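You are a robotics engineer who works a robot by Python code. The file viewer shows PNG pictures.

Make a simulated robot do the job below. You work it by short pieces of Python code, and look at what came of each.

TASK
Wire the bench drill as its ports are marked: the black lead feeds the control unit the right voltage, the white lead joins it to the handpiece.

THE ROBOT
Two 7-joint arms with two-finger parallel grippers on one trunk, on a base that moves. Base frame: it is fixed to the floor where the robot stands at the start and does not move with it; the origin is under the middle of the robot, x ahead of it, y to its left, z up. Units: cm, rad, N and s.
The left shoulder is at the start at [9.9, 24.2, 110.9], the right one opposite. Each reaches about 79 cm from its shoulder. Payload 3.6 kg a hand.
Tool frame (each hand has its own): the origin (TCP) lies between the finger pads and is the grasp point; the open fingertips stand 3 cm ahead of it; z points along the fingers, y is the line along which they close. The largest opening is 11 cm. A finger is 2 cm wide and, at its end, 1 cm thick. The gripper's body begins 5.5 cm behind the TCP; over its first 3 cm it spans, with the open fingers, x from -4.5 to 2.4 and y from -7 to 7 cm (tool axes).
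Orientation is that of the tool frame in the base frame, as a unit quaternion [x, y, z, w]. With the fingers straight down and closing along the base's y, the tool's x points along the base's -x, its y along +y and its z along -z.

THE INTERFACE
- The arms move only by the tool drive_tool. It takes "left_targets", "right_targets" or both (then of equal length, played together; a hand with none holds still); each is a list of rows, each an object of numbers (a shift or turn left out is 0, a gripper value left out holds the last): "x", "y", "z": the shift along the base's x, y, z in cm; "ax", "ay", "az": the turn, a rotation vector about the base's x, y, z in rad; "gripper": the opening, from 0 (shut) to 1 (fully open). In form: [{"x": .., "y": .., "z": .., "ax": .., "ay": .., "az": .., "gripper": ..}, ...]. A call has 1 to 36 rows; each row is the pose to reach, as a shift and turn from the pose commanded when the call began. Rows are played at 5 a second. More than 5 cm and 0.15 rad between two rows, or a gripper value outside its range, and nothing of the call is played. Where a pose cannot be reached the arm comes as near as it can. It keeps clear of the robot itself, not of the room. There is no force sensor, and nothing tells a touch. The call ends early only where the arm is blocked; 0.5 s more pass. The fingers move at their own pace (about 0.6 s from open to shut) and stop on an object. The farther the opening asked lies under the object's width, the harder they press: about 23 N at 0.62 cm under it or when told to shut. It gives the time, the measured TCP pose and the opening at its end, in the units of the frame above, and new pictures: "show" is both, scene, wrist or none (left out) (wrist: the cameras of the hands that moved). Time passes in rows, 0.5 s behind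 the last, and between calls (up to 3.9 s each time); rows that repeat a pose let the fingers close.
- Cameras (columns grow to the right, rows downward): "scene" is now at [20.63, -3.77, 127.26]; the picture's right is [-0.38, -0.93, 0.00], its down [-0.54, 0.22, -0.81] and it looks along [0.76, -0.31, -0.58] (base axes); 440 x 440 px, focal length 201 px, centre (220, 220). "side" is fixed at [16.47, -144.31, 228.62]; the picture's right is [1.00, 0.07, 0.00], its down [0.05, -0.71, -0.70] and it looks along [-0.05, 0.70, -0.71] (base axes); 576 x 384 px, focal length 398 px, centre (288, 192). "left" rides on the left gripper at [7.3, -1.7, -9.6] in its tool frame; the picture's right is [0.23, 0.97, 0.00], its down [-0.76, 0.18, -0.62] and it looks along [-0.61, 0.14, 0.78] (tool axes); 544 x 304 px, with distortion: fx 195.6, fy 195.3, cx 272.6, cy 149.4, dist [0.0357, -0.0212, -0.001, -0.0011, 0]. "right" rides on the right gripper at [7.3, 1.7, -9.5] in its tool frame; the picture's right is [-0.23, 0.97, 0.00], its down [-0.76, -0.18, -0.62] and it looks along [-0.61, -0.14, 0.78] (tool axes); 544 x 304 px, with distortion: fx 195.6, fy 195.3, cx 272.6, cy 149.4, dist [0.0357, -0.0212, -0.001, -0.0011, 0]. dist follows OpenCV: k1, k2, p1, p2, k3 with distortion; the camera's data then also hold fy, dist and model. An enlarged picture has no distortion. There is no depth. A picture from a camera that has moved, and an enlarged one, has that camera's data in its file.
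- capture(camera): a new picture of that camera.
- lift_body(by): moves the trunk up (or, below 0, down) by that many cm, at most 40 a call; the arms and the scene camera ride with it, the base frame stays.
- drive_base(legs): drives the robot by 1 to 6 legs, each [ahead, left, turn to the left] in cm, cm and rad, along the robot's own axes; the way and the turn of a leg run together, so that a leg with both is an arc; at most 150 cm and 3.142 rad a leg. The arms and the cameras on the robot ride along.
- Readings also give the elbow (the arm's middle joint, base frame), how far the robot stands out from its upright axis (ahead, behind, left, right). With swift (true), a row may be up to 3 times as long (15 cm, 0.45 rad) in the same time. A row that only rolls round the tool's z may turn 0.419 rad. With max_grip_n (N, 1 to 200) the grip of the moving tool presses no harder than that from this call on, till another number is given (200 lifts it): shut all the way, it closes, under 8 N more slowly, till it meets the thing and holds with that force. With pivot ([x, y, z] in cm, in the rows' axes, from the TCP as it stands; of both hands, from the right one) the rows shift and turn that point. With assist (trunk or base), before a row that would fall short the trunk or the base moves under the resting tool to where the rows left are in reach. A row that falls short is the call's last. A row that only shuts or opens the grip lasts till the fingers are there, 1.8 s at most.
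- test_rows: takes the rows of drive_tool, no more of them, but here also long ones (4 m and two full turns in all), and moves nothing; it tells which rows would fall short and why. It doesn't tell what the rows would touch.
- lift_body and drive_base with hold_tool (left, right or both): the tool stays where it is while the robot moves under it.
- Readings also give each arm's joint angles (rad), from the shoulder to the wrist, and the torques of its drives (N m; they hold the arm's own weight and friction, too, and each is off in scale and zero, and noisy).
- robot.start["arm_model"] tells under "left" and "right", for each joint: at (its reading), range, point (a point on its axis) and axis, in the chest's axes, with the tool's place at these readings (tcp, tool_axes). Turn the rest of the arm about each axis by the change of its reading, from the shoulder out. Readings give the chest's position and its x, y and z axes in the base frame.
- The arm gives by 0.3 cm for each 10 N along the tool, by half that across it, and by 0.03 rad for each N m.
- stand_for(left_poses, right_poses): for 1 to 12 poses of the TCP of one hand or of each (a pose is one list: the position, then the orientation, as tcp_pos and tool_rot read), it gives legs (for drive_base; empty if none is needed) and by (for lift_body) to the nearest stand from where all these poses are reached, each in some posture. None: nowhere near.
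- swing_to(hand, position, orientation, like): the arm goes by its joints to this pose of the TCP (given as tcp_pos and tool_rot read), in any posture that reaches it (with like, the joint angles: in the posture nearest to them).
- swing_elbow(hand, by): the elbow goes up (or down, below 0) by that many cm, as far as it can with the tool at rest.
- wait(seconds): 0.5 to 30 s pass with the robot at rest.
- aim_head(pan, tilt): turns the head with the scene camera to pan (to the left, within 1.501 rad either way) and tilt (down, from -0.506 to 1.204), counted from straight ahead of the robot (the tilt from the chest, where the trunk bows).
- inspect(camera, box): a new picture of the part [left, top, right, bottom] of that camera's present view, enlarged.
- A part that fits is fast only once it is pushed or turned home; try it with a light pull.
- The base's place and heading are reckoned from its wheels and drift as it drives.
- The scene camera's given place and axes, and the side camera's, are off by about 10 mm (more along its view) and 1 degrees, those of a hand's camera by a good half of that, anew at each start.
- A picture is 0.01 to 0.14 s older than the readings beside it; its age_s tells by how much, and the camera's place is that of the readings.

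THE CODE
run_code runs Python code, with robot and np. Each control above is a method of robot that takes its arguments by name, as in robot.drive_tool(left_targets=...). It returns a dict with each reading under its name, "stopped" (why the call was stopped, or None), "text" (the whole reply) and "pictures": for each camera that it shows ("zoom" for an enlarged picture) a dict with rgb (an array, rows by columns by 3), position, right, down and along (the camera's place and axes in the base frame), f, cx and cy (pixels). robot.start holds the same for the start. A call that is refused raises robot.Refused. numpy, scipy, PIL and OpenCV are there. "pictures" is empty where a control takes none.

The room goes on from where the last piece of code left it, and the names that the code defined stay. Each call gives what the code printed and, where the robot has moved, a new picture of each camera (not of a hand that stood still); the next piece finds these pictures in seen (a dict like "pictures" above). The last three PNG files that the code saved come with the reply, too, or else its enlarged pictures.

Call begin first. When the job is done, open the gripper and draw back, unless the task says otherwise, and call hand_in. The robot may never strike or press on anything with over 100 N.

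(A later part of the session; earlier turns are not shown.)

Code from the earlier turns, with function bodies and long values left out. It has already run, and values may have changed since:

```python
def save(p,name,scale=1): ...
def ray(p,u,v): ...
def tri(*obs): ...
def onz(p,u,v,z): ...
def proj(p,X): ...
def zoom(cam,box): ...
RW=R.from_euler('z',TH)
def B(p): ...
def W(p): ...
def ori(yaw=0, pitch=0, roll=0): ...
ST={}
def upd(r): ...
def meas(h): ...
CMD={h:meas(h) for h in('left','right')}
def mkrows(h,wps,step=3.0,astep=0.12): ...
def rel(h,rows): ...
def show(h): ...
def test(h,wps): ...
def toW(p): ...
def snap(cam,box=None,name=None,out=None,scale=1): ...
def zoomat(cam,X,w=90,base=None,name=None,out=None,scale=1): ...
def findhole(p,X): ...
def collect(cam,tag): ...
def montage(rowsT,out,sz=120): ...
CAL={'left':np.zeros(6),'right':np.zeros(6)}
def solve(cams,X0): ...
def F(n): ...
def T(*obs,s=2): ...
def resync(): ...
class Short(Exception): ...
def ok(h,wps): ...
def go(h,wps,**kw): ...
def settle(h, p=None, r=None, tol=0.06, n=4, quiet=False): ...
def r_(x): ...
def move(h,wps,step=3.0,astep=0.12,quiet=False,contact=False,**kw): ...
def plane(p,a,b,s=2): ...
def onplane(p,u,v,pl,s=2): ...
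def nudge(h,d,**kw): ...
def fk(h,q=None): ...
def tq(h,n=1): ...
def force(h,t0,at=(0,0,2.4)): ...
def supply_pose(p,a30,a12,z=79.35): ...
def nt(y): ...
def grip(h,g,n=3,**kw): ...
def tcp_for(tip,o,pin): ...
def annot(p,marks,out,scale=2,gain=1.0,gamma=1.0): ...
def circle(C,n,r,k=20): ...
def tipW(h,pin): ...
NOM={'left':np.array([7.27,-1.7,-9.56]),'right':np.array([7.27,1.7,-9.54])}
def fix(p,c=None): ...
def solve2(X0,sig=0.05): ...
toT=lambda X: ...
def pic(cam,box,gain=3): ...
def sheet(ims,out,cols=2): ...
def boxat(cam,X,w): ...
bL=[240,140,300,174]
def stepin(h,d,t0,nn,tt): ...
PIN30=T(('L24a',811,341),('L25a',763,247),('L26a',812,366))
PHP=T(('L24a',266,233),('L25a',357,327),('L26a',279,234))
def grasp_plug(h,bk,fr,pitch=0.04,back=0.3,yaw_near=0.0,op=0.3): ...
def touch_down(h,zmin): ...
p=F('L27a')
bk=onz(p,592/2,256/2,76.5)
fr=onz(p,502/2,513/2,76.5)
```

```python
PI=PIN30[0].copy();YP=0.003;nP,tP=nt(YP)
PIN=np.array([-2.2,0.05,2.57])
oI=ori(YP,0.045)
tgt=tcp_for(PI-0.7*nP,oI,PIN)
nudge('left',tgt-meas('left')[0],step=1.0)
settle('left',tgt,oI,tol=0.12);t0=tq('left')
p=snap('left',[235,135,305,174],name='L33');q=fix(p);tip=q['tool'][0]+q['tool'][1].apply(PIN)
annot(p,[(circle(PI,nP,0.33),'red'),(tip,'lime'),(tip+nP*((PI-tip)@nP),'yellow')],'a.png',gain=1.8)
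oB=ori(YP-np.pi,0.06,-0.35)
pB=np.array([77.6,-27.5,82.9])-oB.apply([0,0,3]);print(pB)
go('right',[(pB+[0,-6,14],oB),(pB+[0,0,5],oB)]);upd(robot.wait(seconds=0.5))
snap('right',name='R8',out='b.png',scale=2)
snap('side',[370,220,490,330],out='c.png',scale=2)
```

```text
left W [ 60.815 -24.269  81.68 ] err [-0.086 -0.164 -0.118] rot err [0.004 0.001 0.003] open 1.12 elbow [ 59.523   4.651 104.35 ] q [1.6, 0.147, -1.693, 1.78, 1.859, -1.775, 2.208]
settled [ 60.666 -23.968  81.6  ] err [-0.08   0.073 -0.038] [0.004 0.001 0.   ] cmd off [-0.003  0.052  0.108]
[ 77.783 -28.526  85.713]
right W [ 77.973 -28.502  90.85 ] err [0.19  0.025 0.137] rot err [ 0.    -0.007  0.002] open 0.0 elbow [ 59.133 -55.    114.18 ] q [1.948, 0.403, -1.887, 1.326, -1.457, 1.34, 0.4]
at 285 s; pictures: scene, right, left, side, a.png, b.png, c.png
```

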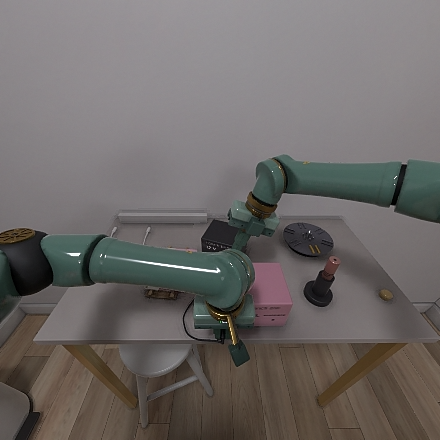

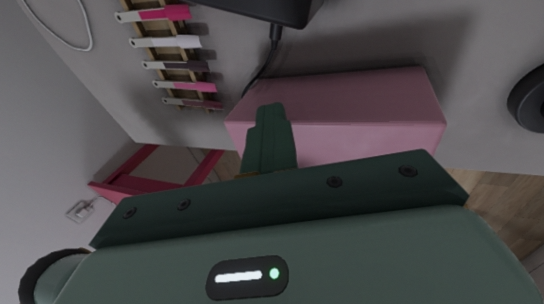

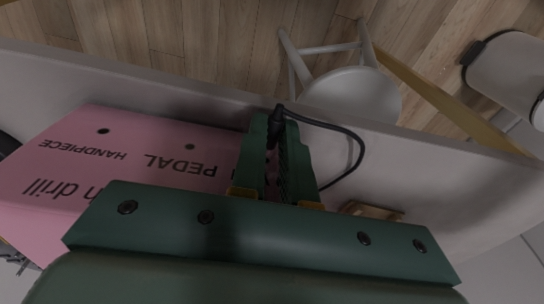

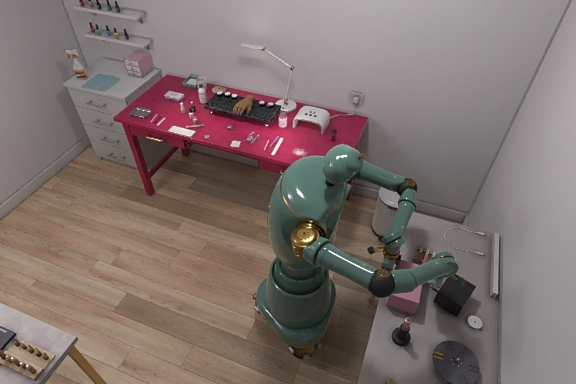

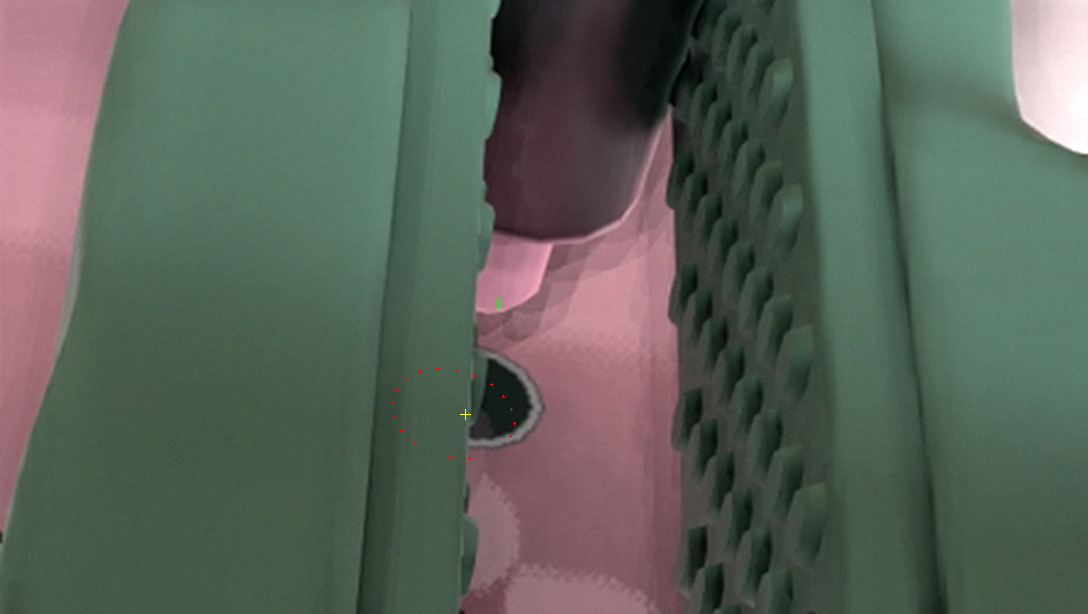

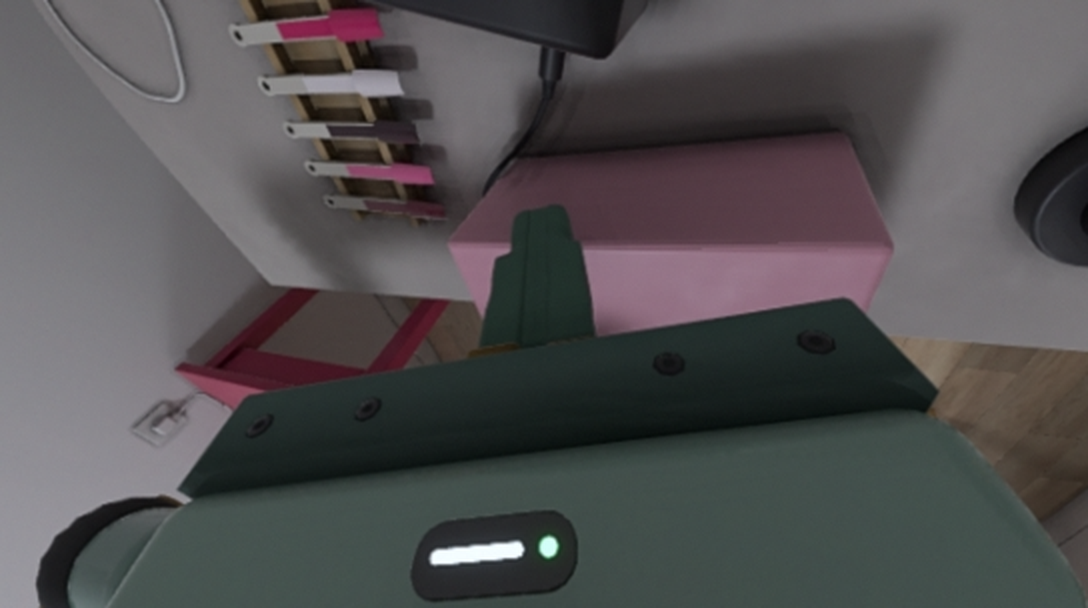

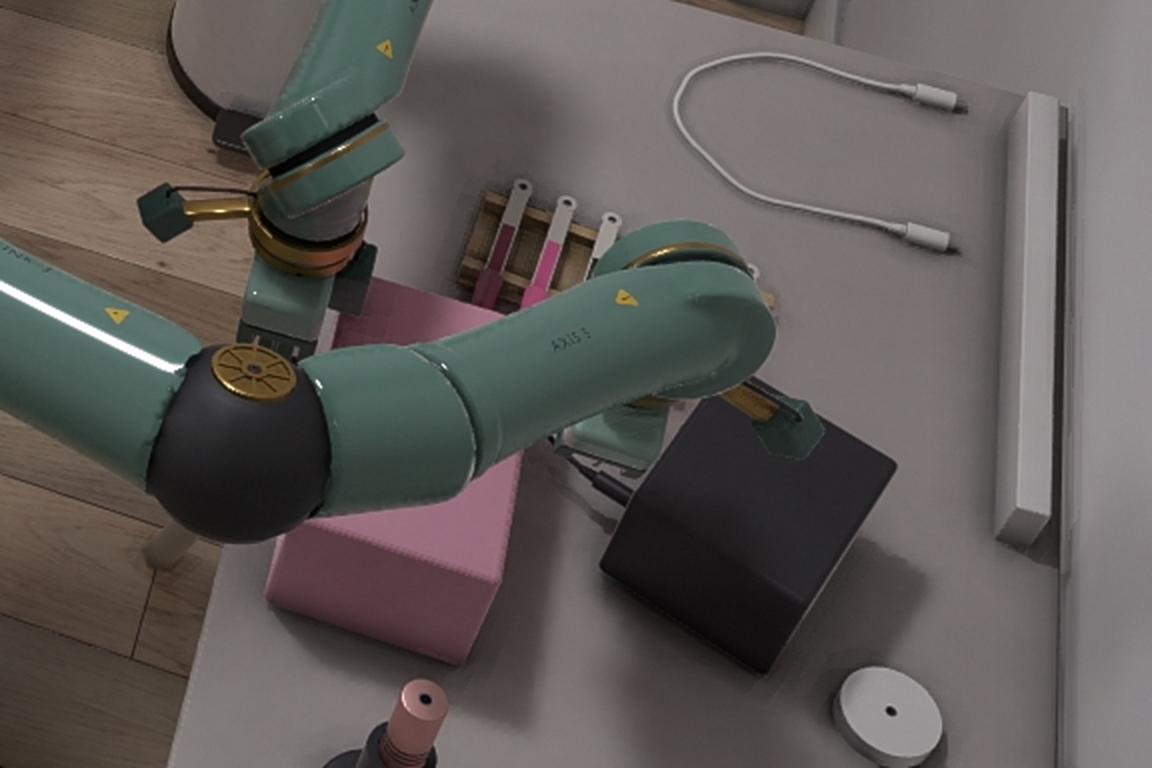

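```python
print([onz(F('R8'),u/2,v/2,86) for u,v in[(450,241),(892,247)]])
go('right',[(pB+[0,0.7,0],oB)],step=1.5);upd(robot.wait(seconds=0.5));t0r=tq('right')
for i in range(12):
    f=stepin('right',-(0.25 if i<3 else 0.13)*nP,t0r,nP,tP)
    if f@nP<-2.5: break
upd(robot.wait(seconds=0.5));t0=tq('left')
ims=[]
for d in[0.3*nP+0.05*tP+[0,0,-0.04],0.25*nP,0.2*nP,0.2*nP]:
    f=stepin('left',d,t0,nP,tP)
    ims+=[pic('left',bL,1.8)]
    if f@nP>4: break
sheet(ims,'a.png')
```

```text
[array([ 75.648, -21.079,  86.   ]), array([ 75.591, -39.048,  86.   ])]
right W [ 77.972 -27.919  85.66 ] err [ 0.189 -0.093 -0.053] rot err [ 0.    -0.007  0.002] open 0.0 elbow [ 59.217 -54.497 111.37 ] q [1.85, 0.375, -1.899, 1.295, -1.485, 1.253, 0.421]
[ 77.5   -27.941  85.83 ] F n,t,z [ 0.265  0.143 -0.296] open 0.0
[ 77.417 -27.944  85.75 ] F n,t,z [-0.318 -0.026  0.182] open 0.0
[ 77.012 -27.946  85.77 ] F n,t,z [ 0.197  0.024 -0.148] open 0.0
[ 76.992 -27.983  85.7  ] F n,t,z [ 0.255  0.232 -0.307] open 0.0
[ 76.86  -27.885  85.63 ] F n,t,z [-0.936  0.613 -0.88 ] open 0.0
[ 76.865 -27.905  85.6  ] F n,t,z [-3.542  0.895 -0.741] open 0.0
[ 60.914 -23.959  81.61 ] F n,t,z [ 0.154 -0.109 -0.162] open 1.12
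[ 61.165 -24.001  81.58 ] F n,t,z [ 2.965 -0.437 -0.101] open 1.12
[ 61.184 -23.996  81.59 ] F n,t,z [ 7.844 -1.027 -2.298] open 1.12
at 293 s; pictures: scene, right, left, side, a.png
```

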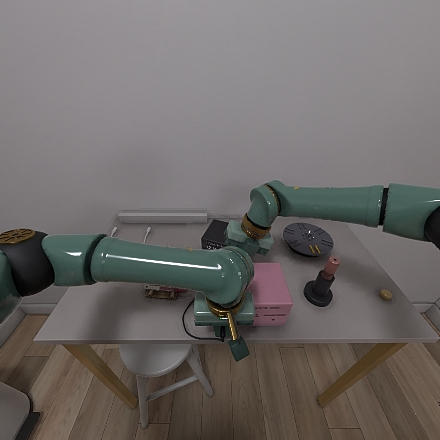

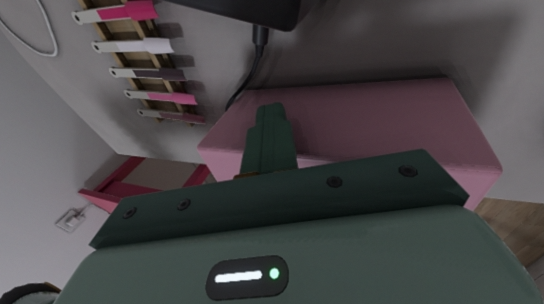

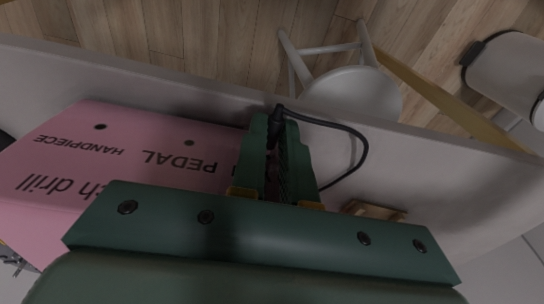

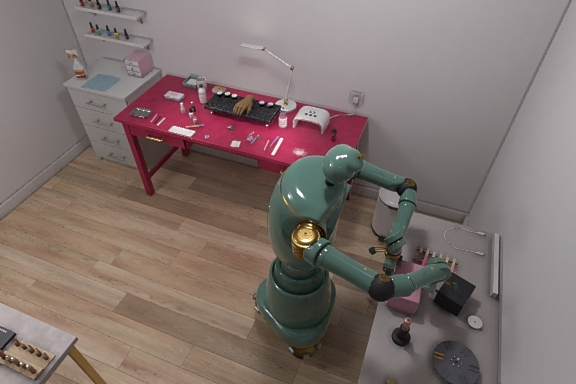

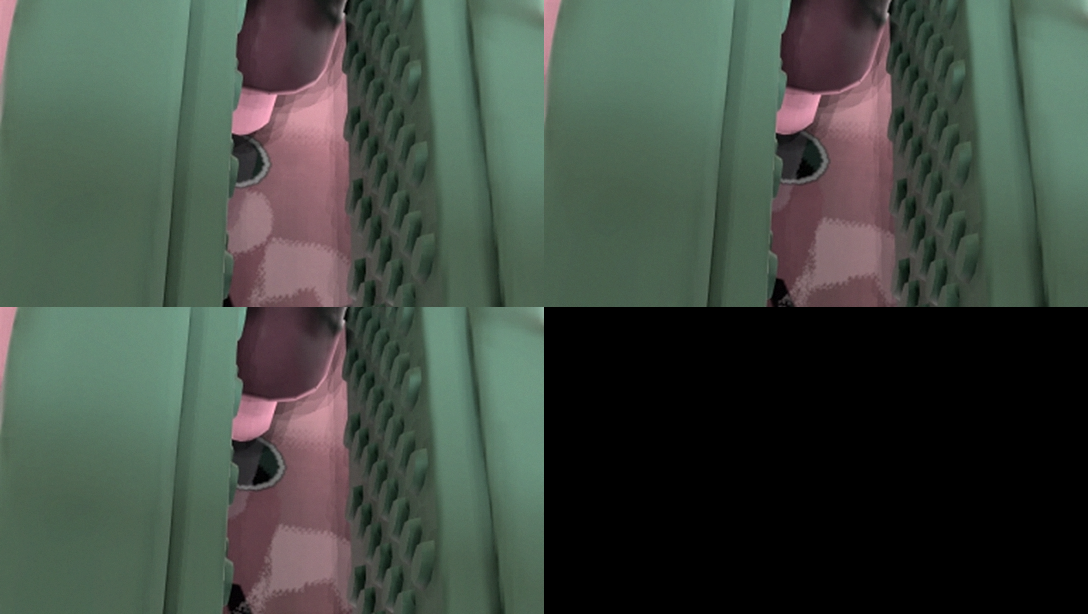

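```python
ims=[]
for d in[-0.45*nP,np.array([0,0,0.28]),0.2*nP,0.17*nP]:
    f=stepin('left',d,t0,nP,tP)
    ims+=[pic('left',bL,1.8)]
    if f@nP>4: break
sheet(ims,'a.png')
```

```text
[ 61.142 -24.029  81.53 ] F n,t,z [ 0.848  0.163 -0.422] open 1.12
[ 60.996 -23.884  81.91 ] F n,t,z [-0.176  1.023  0.405] open 1.15
[ 61.213 -23.988  81.88 ] F n,t,z [1.119 0.696 0.533] open 1.15
[ 61.412 -23.847  81.86 ] F n,t,z [ 3.031 -1.98   0.508] open 1.15
at 295 s; pictures: scene, left, side, a.png
```

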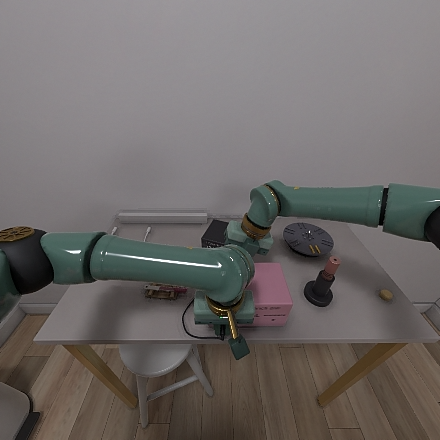

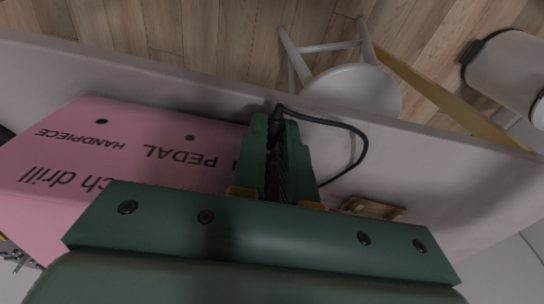

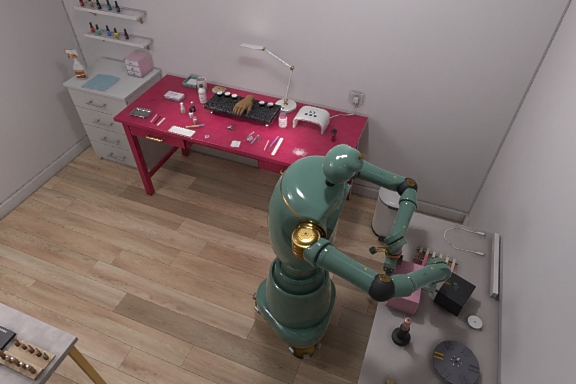

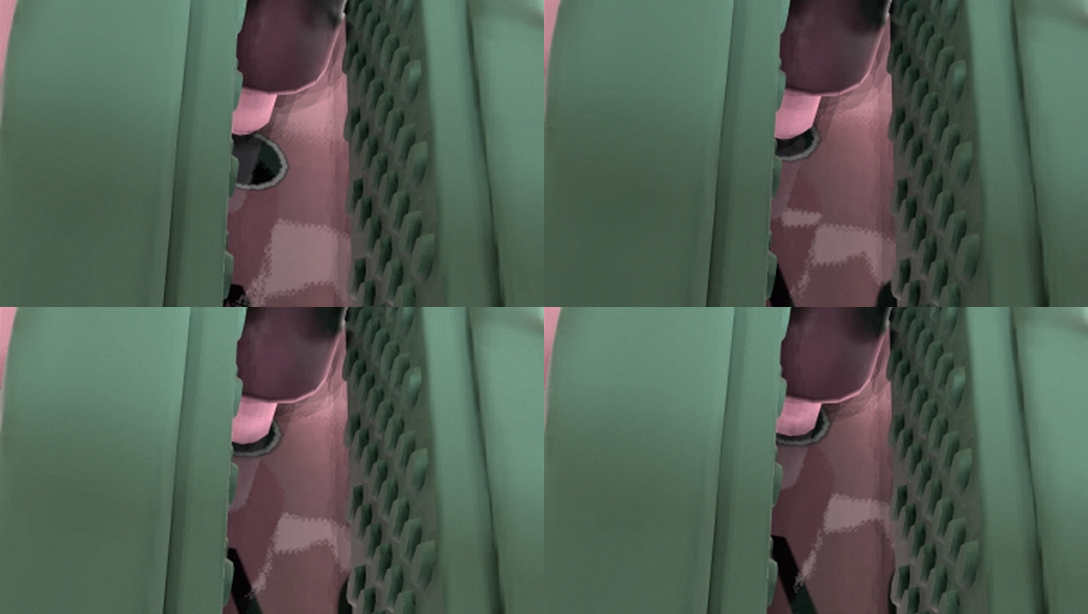

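```python
stepin('right',-0.15*nP,t0r,nP,tP)
ims=[]
for i in range(9):
    f=stepin('left',0.2*nP,t0,nP,tP);print('   right',force('right',t0r)@nP)
    ims+=[pic('left',bL,1.8)]
    if f@nP>16.5: break
sheet(ims,'a.png')
```

```text
[ 76.807 -27.921  85.56 ] F n,t,z [-8.138  0.361 -0.93 ] open 0.0
[ 61.444 -23.848  81.86 ] F n,t,z [ 5.318 -3.78  -3.883] open 1.15
   right -8.444874411800905
[ 61.616 -24.049  81.91 ] F n,t,z [ 6.636 -3.589 -5.184] open 1.15
   right -9.187525800901879
[ 61.67  -24.023  81.97 ] F n,t,z [ 8.138 -1.102 -1.185] open 1.15
   right -9.413978582872682
[ 61.882 -24.035  81.99 ] F n,t,z [ 7.857 -1.646 -4.148] open 1.15
   right -9.379169312229617
[ 62.08  -23.926  81.9  ] F n,t,z [ 8.224 -3.671 -5.494] open 1.15
   right -9.309312220016368
[ 62.08  -23.926  81.91 ] F n,t,z [10.273 -4.593 -5.243] open 1.15
   right -9.464873644808756
[ 62.102 -23.93   81.92 ] F n,t,z [14.844 -5.077 -5.477] open 1.15
   right -10.409157294214184
[ 62.094 -24.119  81.96 ] F n,t,z [18.382 -5.805 -5.444] open 1.15
   right -11.54503512425548
at 299 s; pictures: scene, left, side, a.png
```

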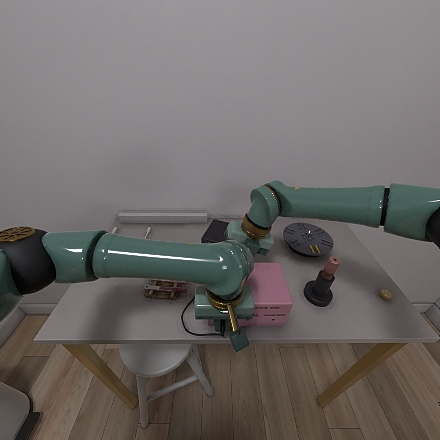

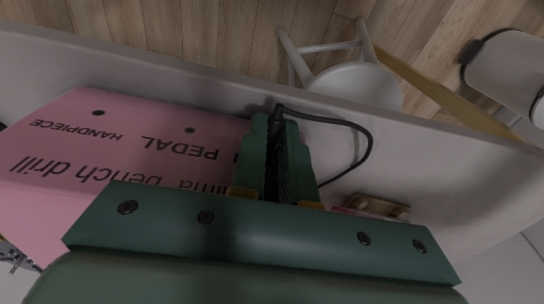

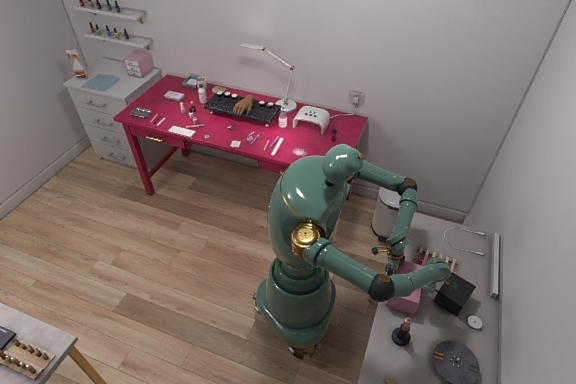

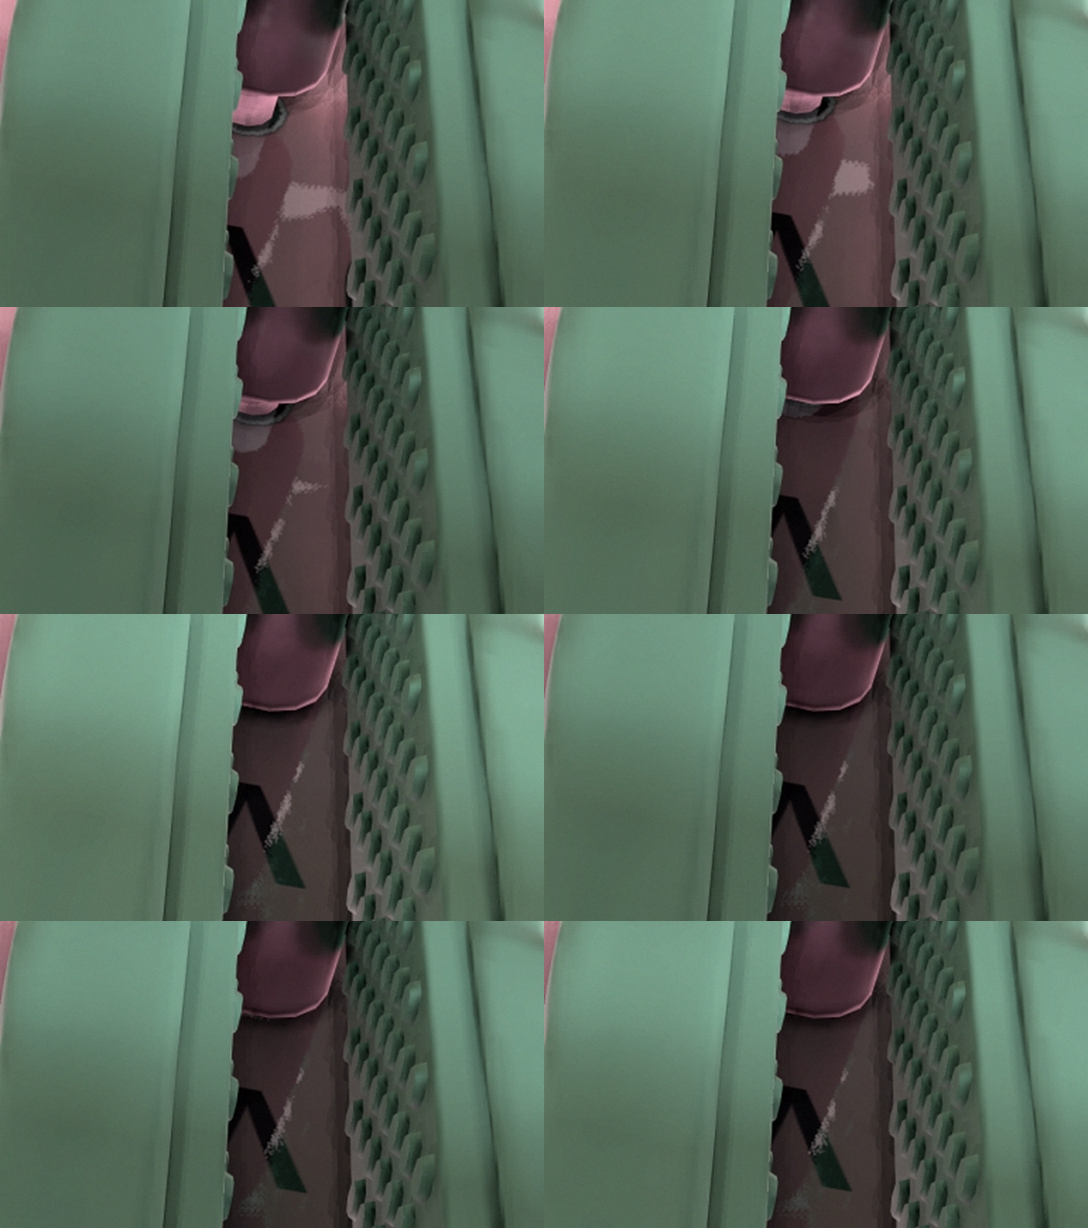

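```python
stepin('left',-0.4*nP+0.1*tP+[0,0,0.08],t0,nP,tP)
stepin('right',0.25*nP,t0r,nP,tP)
ims=[]
for i in range(5):
    f=stepin('left',-0.17*nP,t0,nP,tP);k=i+1
    if f@nP<-3: break
ims+=[pic('left',bL,1.8)]
stepin('left',0.4*nP,t0,nP,tP)
stepin('right',-0.2*nP,t0r,nP,tP)
for i in range(4):
    f=stepin('left',0.2*nP,t0,nP,tP)
    if f@nP>12: break
ims+=[pic('left',bL,1.8)]
stepin('left',-0.25*nP,t0,nP,tP)
stepin('right',0.9*nP,t0r,nP,tP)
stepin('left',-0.3*nP,t0,nP,tP)
grip('left',0.24,3)
nudge('left',-0.3*nP)
ims+=[pic('left',[215,100,335,168],1.8),pic('left',[150,60,410,207],1.3)]
sheet(ims,'a.png')
```

```text
[ 62.101 -24.107  81.94 ] F n,t,z [10.551 -2.454 -2.888] open 1.15
[ 76.846 -27.837  85.64 ] F n,t,z [-5.124  0.845 -0.678] open 0.0
[ 62.091 -24.11   81.94 ] F n,t,z [ 6.772 -0.797 -0.798] open 1.15
[ 62.076 -24.093  81.93 ] F n,t,z [ 1.825  2.215 -1.033] open 1.15
[ 62.066 -24.096  81.92 ] F n,t,z [-0.809  3.081 -1.706] open 1.15
[ 62.055 -23.985  81.93 ] F n,t,z [-3.587  3.376  0.909] open 1.15
[ 62.036 -23.99   81.94 ] F n,t,z [5.949 0.994 0.962] open 1.15
[ 76.792 -27.978  85.83 ] F n,t,z [-6.09   1.238 -1.55 ] open 0.0
[ 62.065 -23.982  81.96 ] F n,t,z [11.288  0.659 -0.798] open 1.15
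[ 62.221 -24.093  81.96 ] F n,t,z [13.92   1.015  0.292] open 1.15
[ 62.209 -24.086  81.94 ] F n,t,z [ 6.944  1.383 -1.816] open 1.15
[ 77.483 -27.883  85.75 ] F n,t,z [-0.458  0.307 -0.481] open 0.0
[ 62.177 -24.085  81.93 ] F n,t,z [-0.409  3.122  1.836] open 1.15
left W [ 62.141 -23.814  82.1  ] err [-0.042  0.02   0.033] rot err [0.002 0.005 0.001] open 2.64 elbow [ 59.415   4.807 104.37 ] q [1.597, 0.159, -1.667, 1.752, 1.871, -1.792, 2.168]
left W [ 61.771 -23.9    81.84 ] err [-0.113 -0.065 -0.227] rot err [0.002 0.005 0.001] open 2.64 elbow [ 59.278   4.851 104.55 ] q [1.597, 0.159, -1.672, 1.763, 1.868, -1.791, 2.178]
at 307 s; pictures: scene, right, left, side, a.png
```

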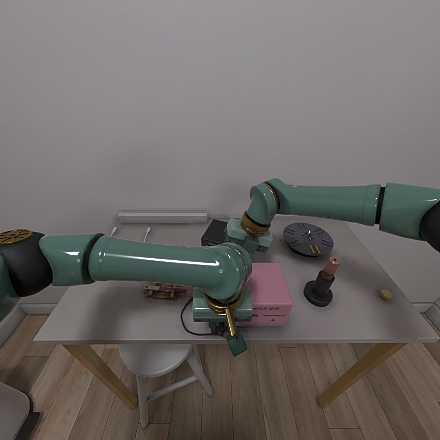

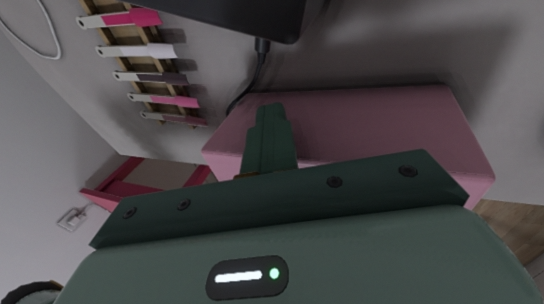

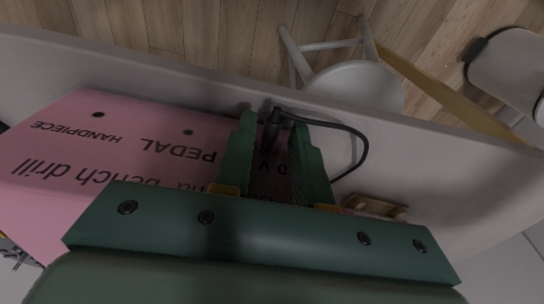

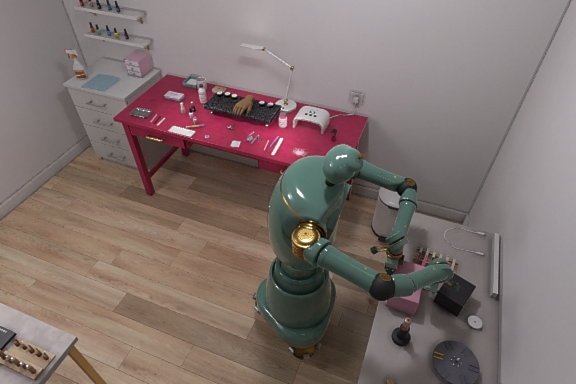

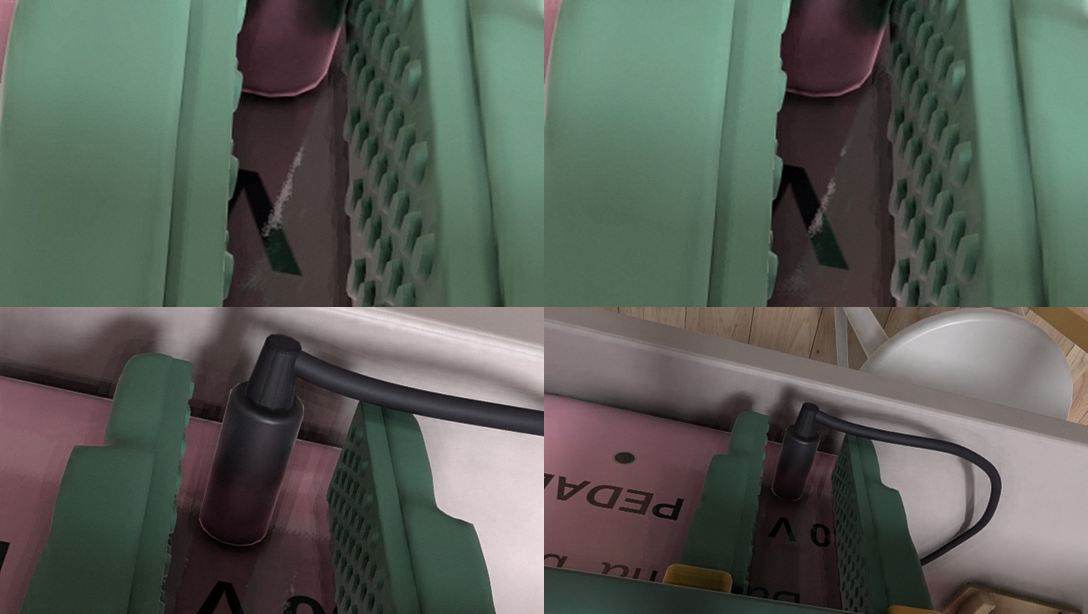

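```python
nudge('left',[0,0,10],step=2)
go('right',[(CMD['right'][0]+[0,0,6],),(CMD['right'][0]+[0,-8,18],)],step=2)
go('right',[((62,-58,110),ori(-np.pi,0,0))])
o=ori(-np.pi/2,0)
camp=PI+np.array([-0.4,5,22])
go('left',[(camp-o.apply(NOM['left']+CAL['left'][3:]),o,0.8)]);upd(robot.wait(seconds=0.5))
p=zoomat('left',PI-1.2*nP,80,name='L34');annot(p,[],'a.png',gain=1.5)
snap('left',out='b.png',scale=2,name='L34f')
print('stool feet',onz(F('L24'),577/2,18/2,0),onz(F('L32'),559/2,72/2,0),onz(F('L32'),716/2,56/2,0),onz(F('L32'),582/2,215/2,0))
print(W(np.array(list(ST['robot x, y, heading'][:2])+[0])),ST['stands out'])
oW=RW*ori(0,0.04)
print(robot.stand_for(left_poses=[list(B(np.array([99.5,3.3,z])))+list(oW.as_quat()) for z in(79,90)])['text'])
```

```text
left W [ 61.908 -23.871  91.97 ] err [ 0.024 -0.036 -0.097] rot err [0.002 0.005 0.001] open 2.64 elbow [ 59.904   5.062 112.17 ] q [1.84, 0.162, -1.606, 1.808, 2.157, -1.864, 2.231]
right W [ 77.643 -35.714 103.74 ] err [0.2   0.114 0.027] rot err [ 0.001 -0.001  0.001] open 0.0 elbow [ 55.676 -59.553 120.81 ] q [2.189, 0.553, -1.864, 1.333, -1.429, 1.662, 0.195]
right W [ 61.867 -58.106 110.09 ] err [-0.133 -0.106  0.09 ] rot err [ 0.004 -0.001  0.007] open 0.0 elbow [ 39.023 -73.904 120.18 ] q [2.667, 1.21, -2.004, 1.916, -2.014, 2.32, -0.152]
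left W [ 65.029 -26.584  91.64 ] err [-0.079  0.017 -0.101] rot err [ 0.    -0.003 -0.004] open 8.8 elbow [ 59.247   1.304 104.63 ] q [1.573, 0.037, -1.319, 1.58, 2.166, -2.278, 0.73]
stool feet [ 67.094 -20.267   0.   ] [ 66.894 -20.59    0.   ] [56.977  8.967  0.   ] [96.833 -6.5   -0.   ]
[ 19.128 -21.866   0.   ] [52.6, 31.8, 30.2, 59.5]
legs: [[15.0, 0.0, 0.0], [0.0, 0.0, -0.262]]
by: -10.0
at 317 s; pictures: scene, right, left, side, a.png, b.png
```

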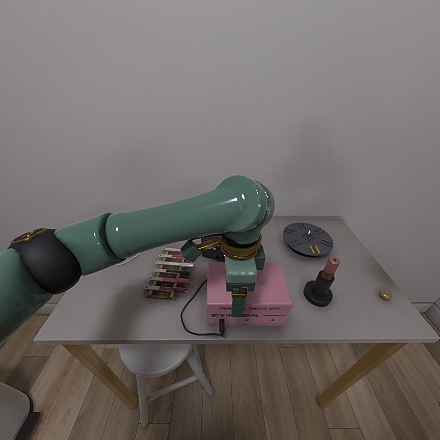

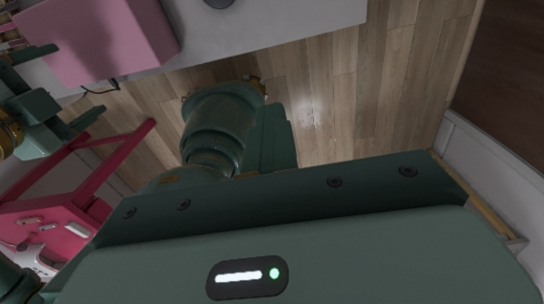

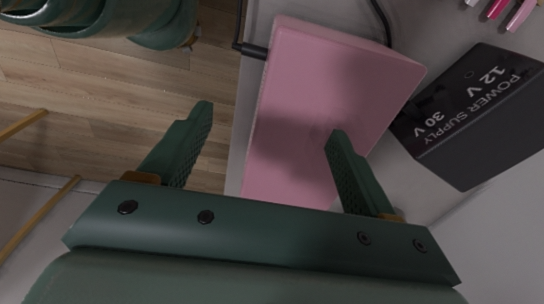

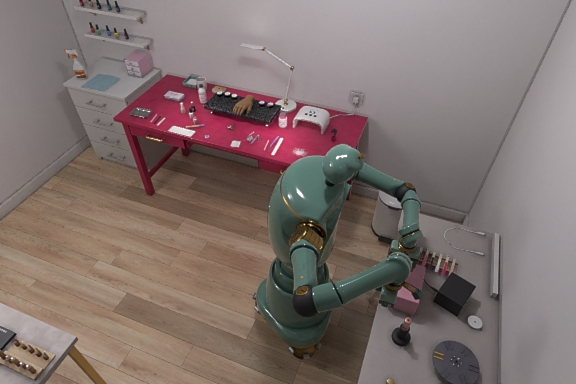

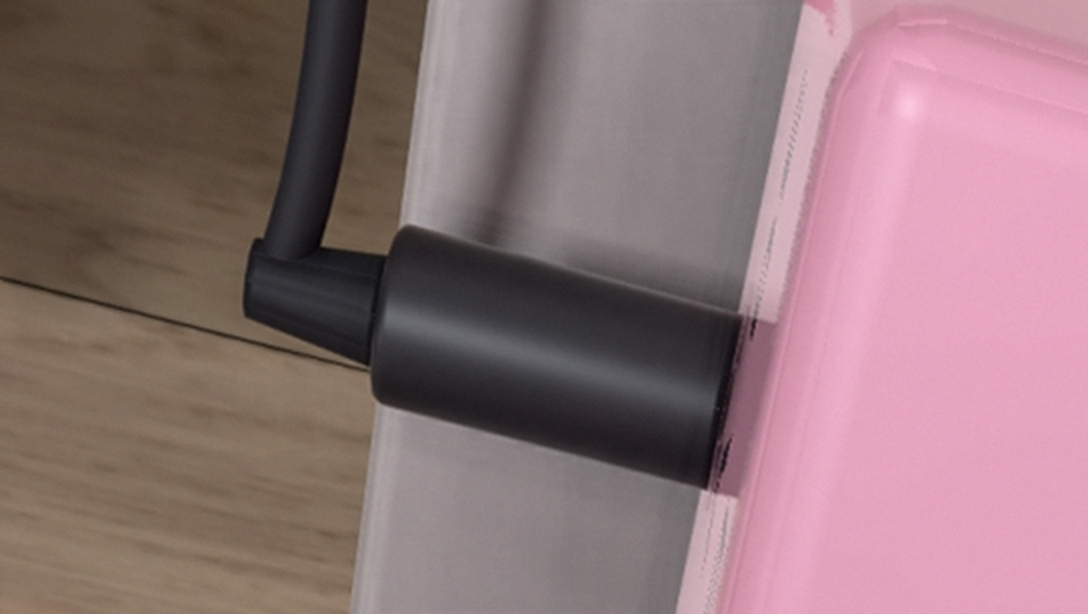

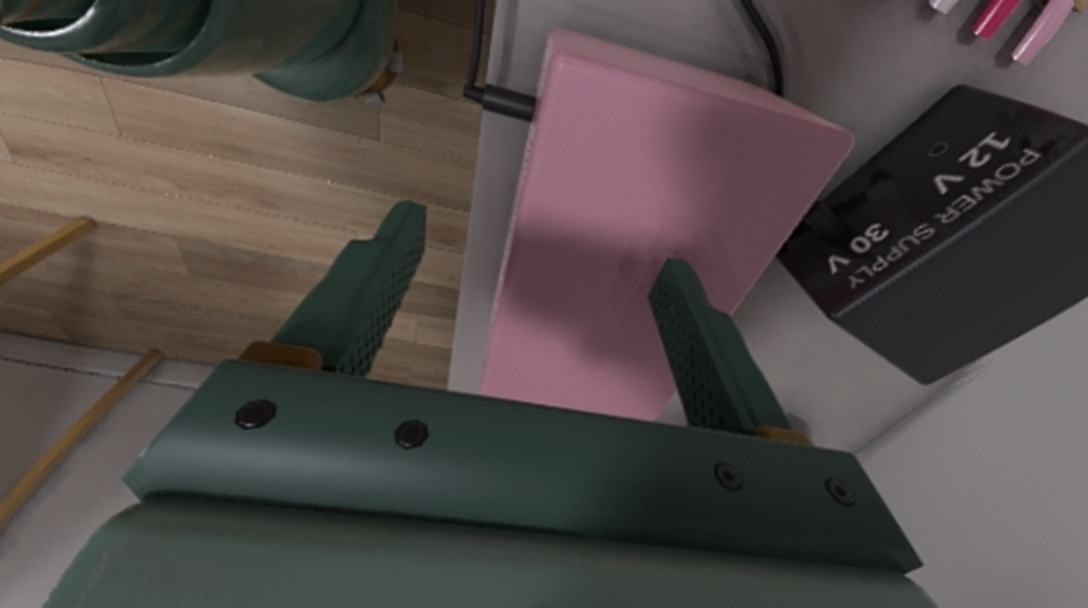

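```python
print('wheel',onz(F('L34f'),398/2,62/2,5),onz(F('L34f'),375/2,98/2,5))
go('left',[((68,-15,100),ori(-0.8,0),0.3),((76,3,98),ori(0,0.04))])
r=upd(robot.drive_base(legs=[[12,0,0]]));print(r['stopped'],r['robot x, y, heading']);upd(robot.wait(seconds=0.5));resync()
print(ok('left',[((97,3.3,90),ori(0,0.04)),((99.5,3.3,79),ori(0,0.04))]))
go('left',[((97,4,88),ori(0,0.04))]);upd(robot.wait(seconds=0.5))
snap('left',out='b.png',scale=2,name='L35')
zoomat('left',[100,3.3,76.5],90,name='L35a',out='a.png',scale=2)
```

```text
wheel [ 35.666 -38.697   5.   ] [ 30.71  -46.916   5.   ]
left W [76.091  2.974 97.79 ] err [ 0.091 -0.026 -0.21 ] rot err [0.005 0.004 0.003] open 3.27 elbow [ 53.835  21.755 112.38 ] q [1.845, 0.742, -1.452, 1.562, 2.292, -2.098, 1.532]
None [24.29, -29.38, -0.272]
True
left W [97.258  3.941 87.93 ] err [ 0.258 -0.059 -0.07 ] rot err [ 0.001  0.002 -0.001] open 3.27 elbow [ 69.331  14.723 106.67 ] q [1.637, 0.489, -1.372, 0.995, 1.979, -1.904, 1.096]
at 325 s; pictures: scene, right, left, side, b.png, a.png
```

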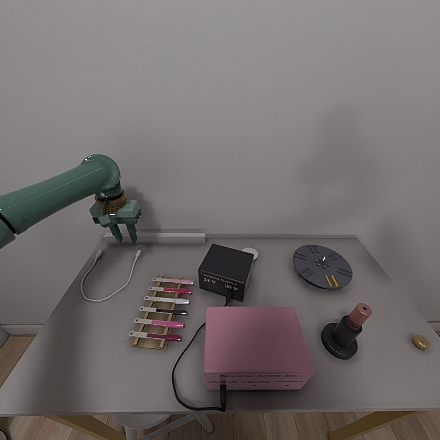

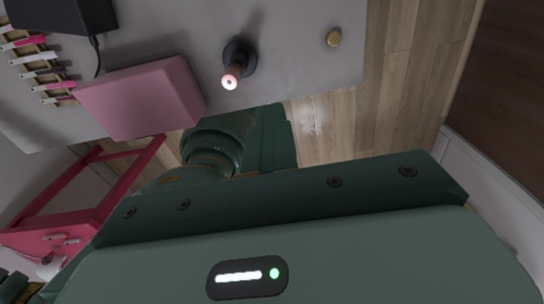

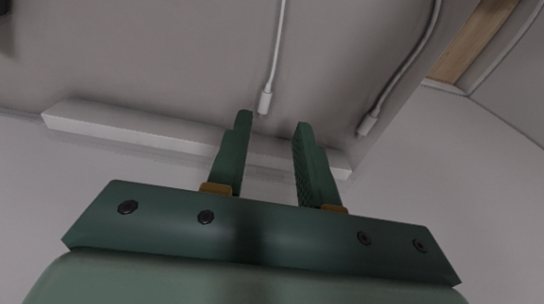

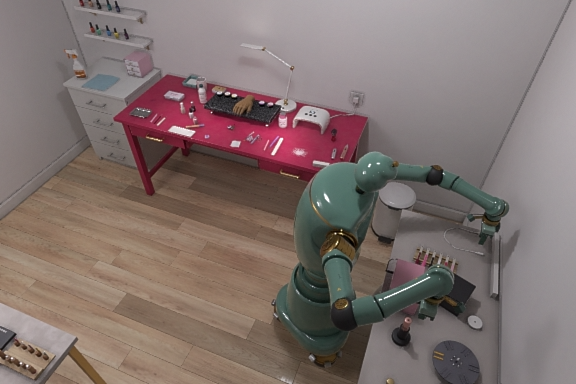

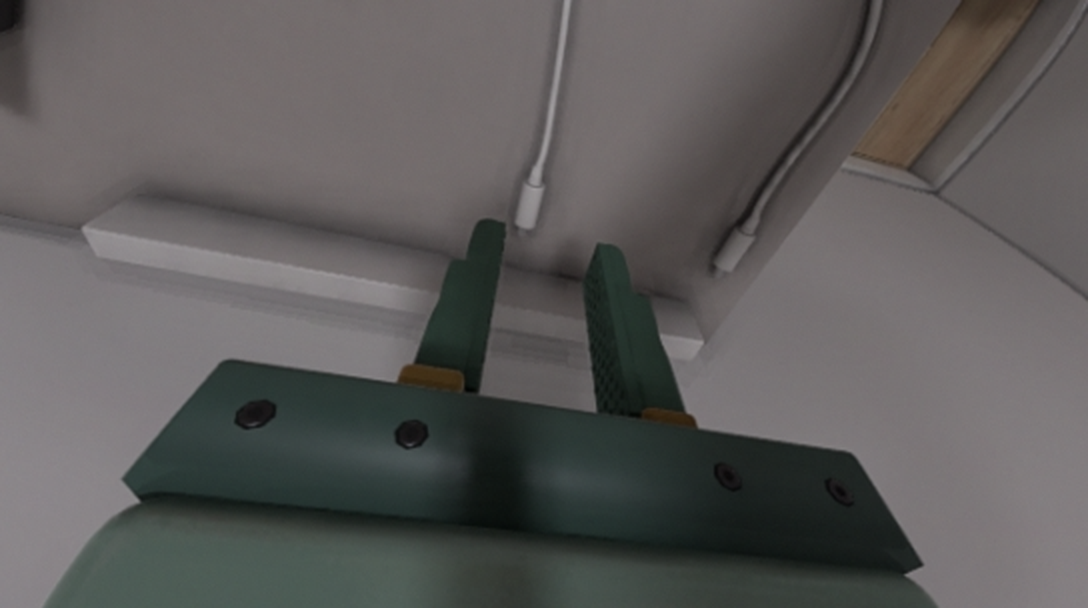

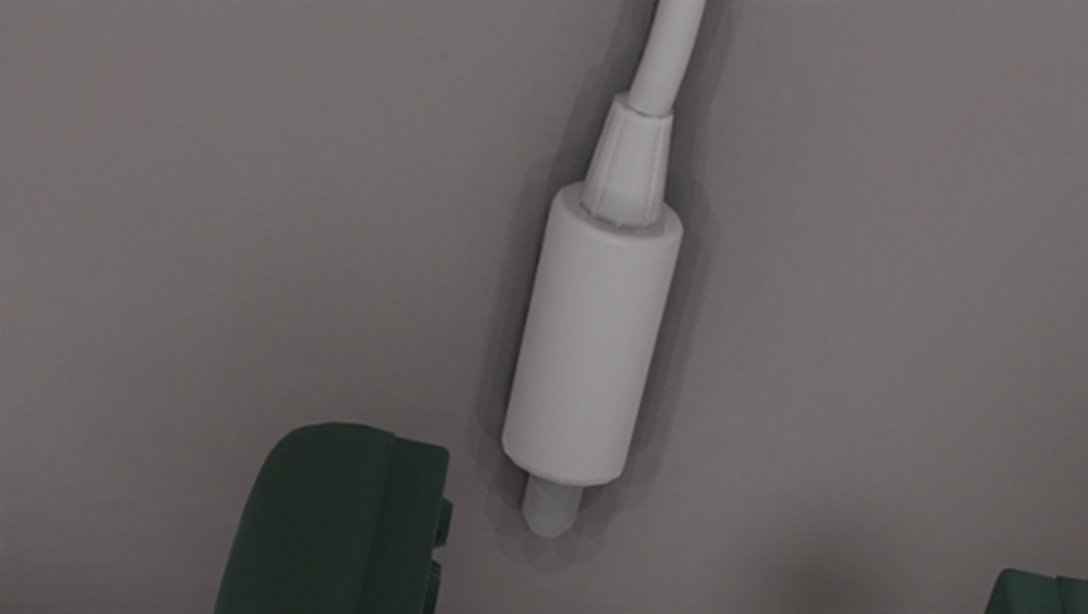

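```python
p=F('L35');print('back edge',onz(p,5/2,216/2,75.9),onz(p,78/2,231/2,75.9),'bar',onz(p,137/2,195/2,75.9),onz(p,690/2,300/2,75.9))
p=F('L35a');bk=onz(p,617/2,212/2,76.5);fr=onz(p,563/2,454/2,76.5);print(bk,fr,np.linalg.norm(onz(p,503/2,440/2,76.5)-onz(p,623/2,468/2,76.5)))
assert fr[0]<103
ax,oG,tcpG=grasp_plug('left',bk,fr,back=0.35)
touch_down('left',78.7)
nudge('left',[0,0,0.36])
snap('left',[210,90,330,158],name='L36',out='b.png',scale=2)
```

```text
back edge [108.534 -27.961  75.9  ] [108.64  -23.534  75.9  ] bar [104.999 -18.725  75.9  ] [104.669  16.094  75.9  ]
[98.499  3.486 76.5  ] [101.065   3.497  76.5  ] 1.205412403739041
len 2.565939517348596 yaw 0.0044262513298238175
left W [99.079  3.435 81.59 ] err [-0.017 -0.109 -0.008] rot err [ 0.003  0.002 -0.003] open 3.27 elbow [ 70.593  10.695 103.69 ] q [1.546, 0.349, -1.353, 0.723, 1.838, -1.738, 0.89]
settled [99.299  3.54  79.66 ] err [-0.033  0.05  -0.088] [ 0.004  0.    -0.005] cmd off [0.017 0.109 0.008]
[99.333  3.456 79.47 ] [ 0.127 -0.16  -1.018]
[99.271  3.636 79.42 ] [ 0.281 -0.341 -0.204]
[99.329  3.507 79.4  ] [ 0.114  0.078 -0.802]
[99.284  3.556 79.19 ] [ 0.166 -0.406 -1.477]
[99.306  3.552 79.02 ] [-1.113 -0.397 -2.486]
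[99.306  3.552 79.02 ] [ 2.264 -0.583 -6.817]
left W [99.587  3.55  79.12 ] err [ 0.239 -0.048  0.025] rot err [0.005 0.002 0.005] open 3.27 elbow [ 70.682   9.264 102.93 ] q [1.515, 0.302, -1.346, 0.625, 1.794, -1.676, 0.822]
at 331 s; pictures: scene, left, side, b.png
```

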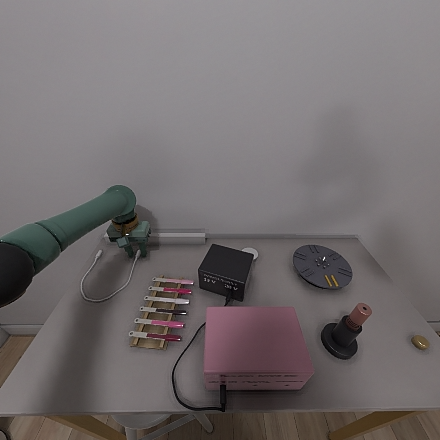

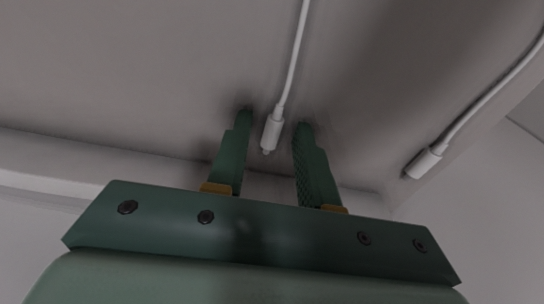

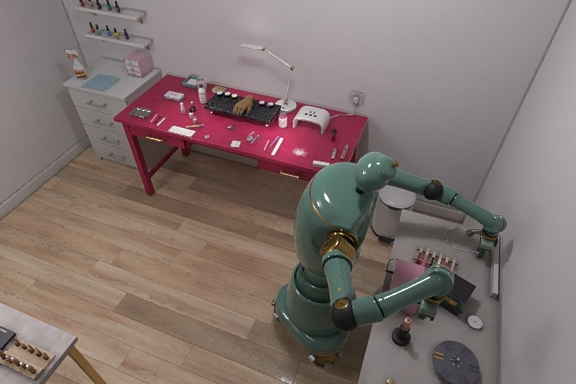

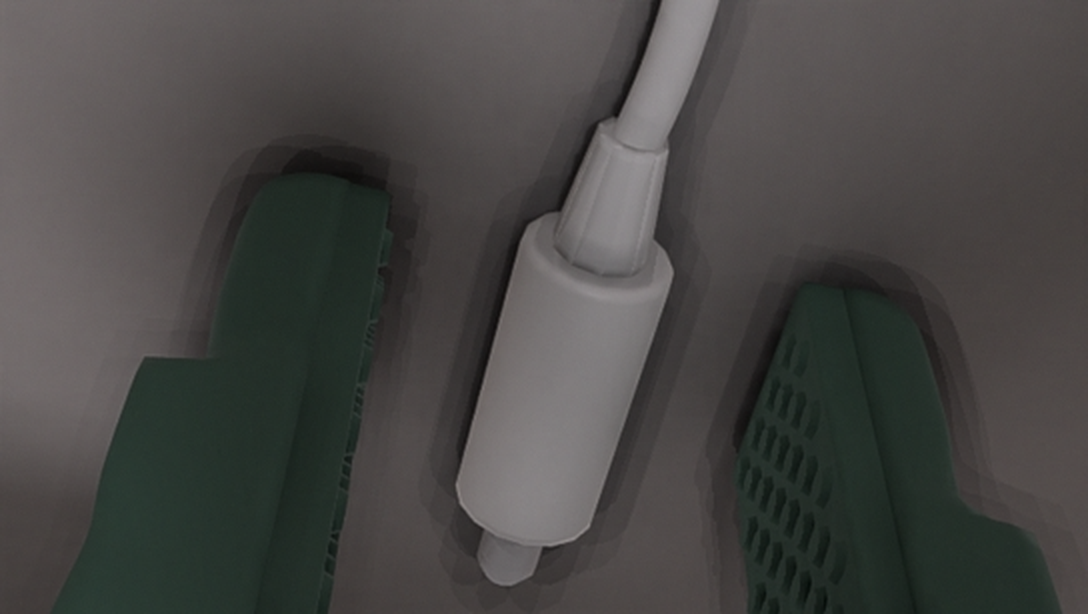

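```python
nudge('left',[-0.25,-0.05,0.05],quiet=True)
grip('left',0.0,4)
snap('left',[210,95,330,163],name='L37',out='a.png',scale=2)
nudge('left',[-0.5,0,3],step=1)
go('left',[((93,6,92),ori(0,0.04)),((89,10,104),ori(0,0.1))],step=1.5)
snap('scene',[20,140,240,360],out='b.png',scale=2)
print(ok('left',[((86,10,116),ori(0,0.3)),((84,8,126),ori(0,0.5))]))
```

```text
left W [98.995  3.692 79.18 ] err [-0.104  0.144  0.035] rot err [0.005 0.002 0.005] open 1.07 elbow [ 70.795  10.067 102.76 ] q [1.508, 0.33, -1.347, 0.684, 1.794, -1.682, 0.855]
left W [98.627  3.523 82.03 ] err [ 0.028 -0.025 -0.115] rot err [0.005 0.    0.005] open 1.08 elbow [ 70.288  11.721 103.97 ] q [1.541, 0.386, -1.339, 0.799, 1.836, -1.766, 0.948]
left W [ 89.005   9.955 103.93 ] err [ 0.005 -0.045 -0.07 ] rot err [-0.003  0.005  0.003] open 1.08 elbow [ 63.264  24.133 114.8  ] q [1.958, 0.855, -1.421, 1.491, 2.386, -2.213, 1.424]
True
at 338 s; pictures: scene, left, side, a.png, b.png
```

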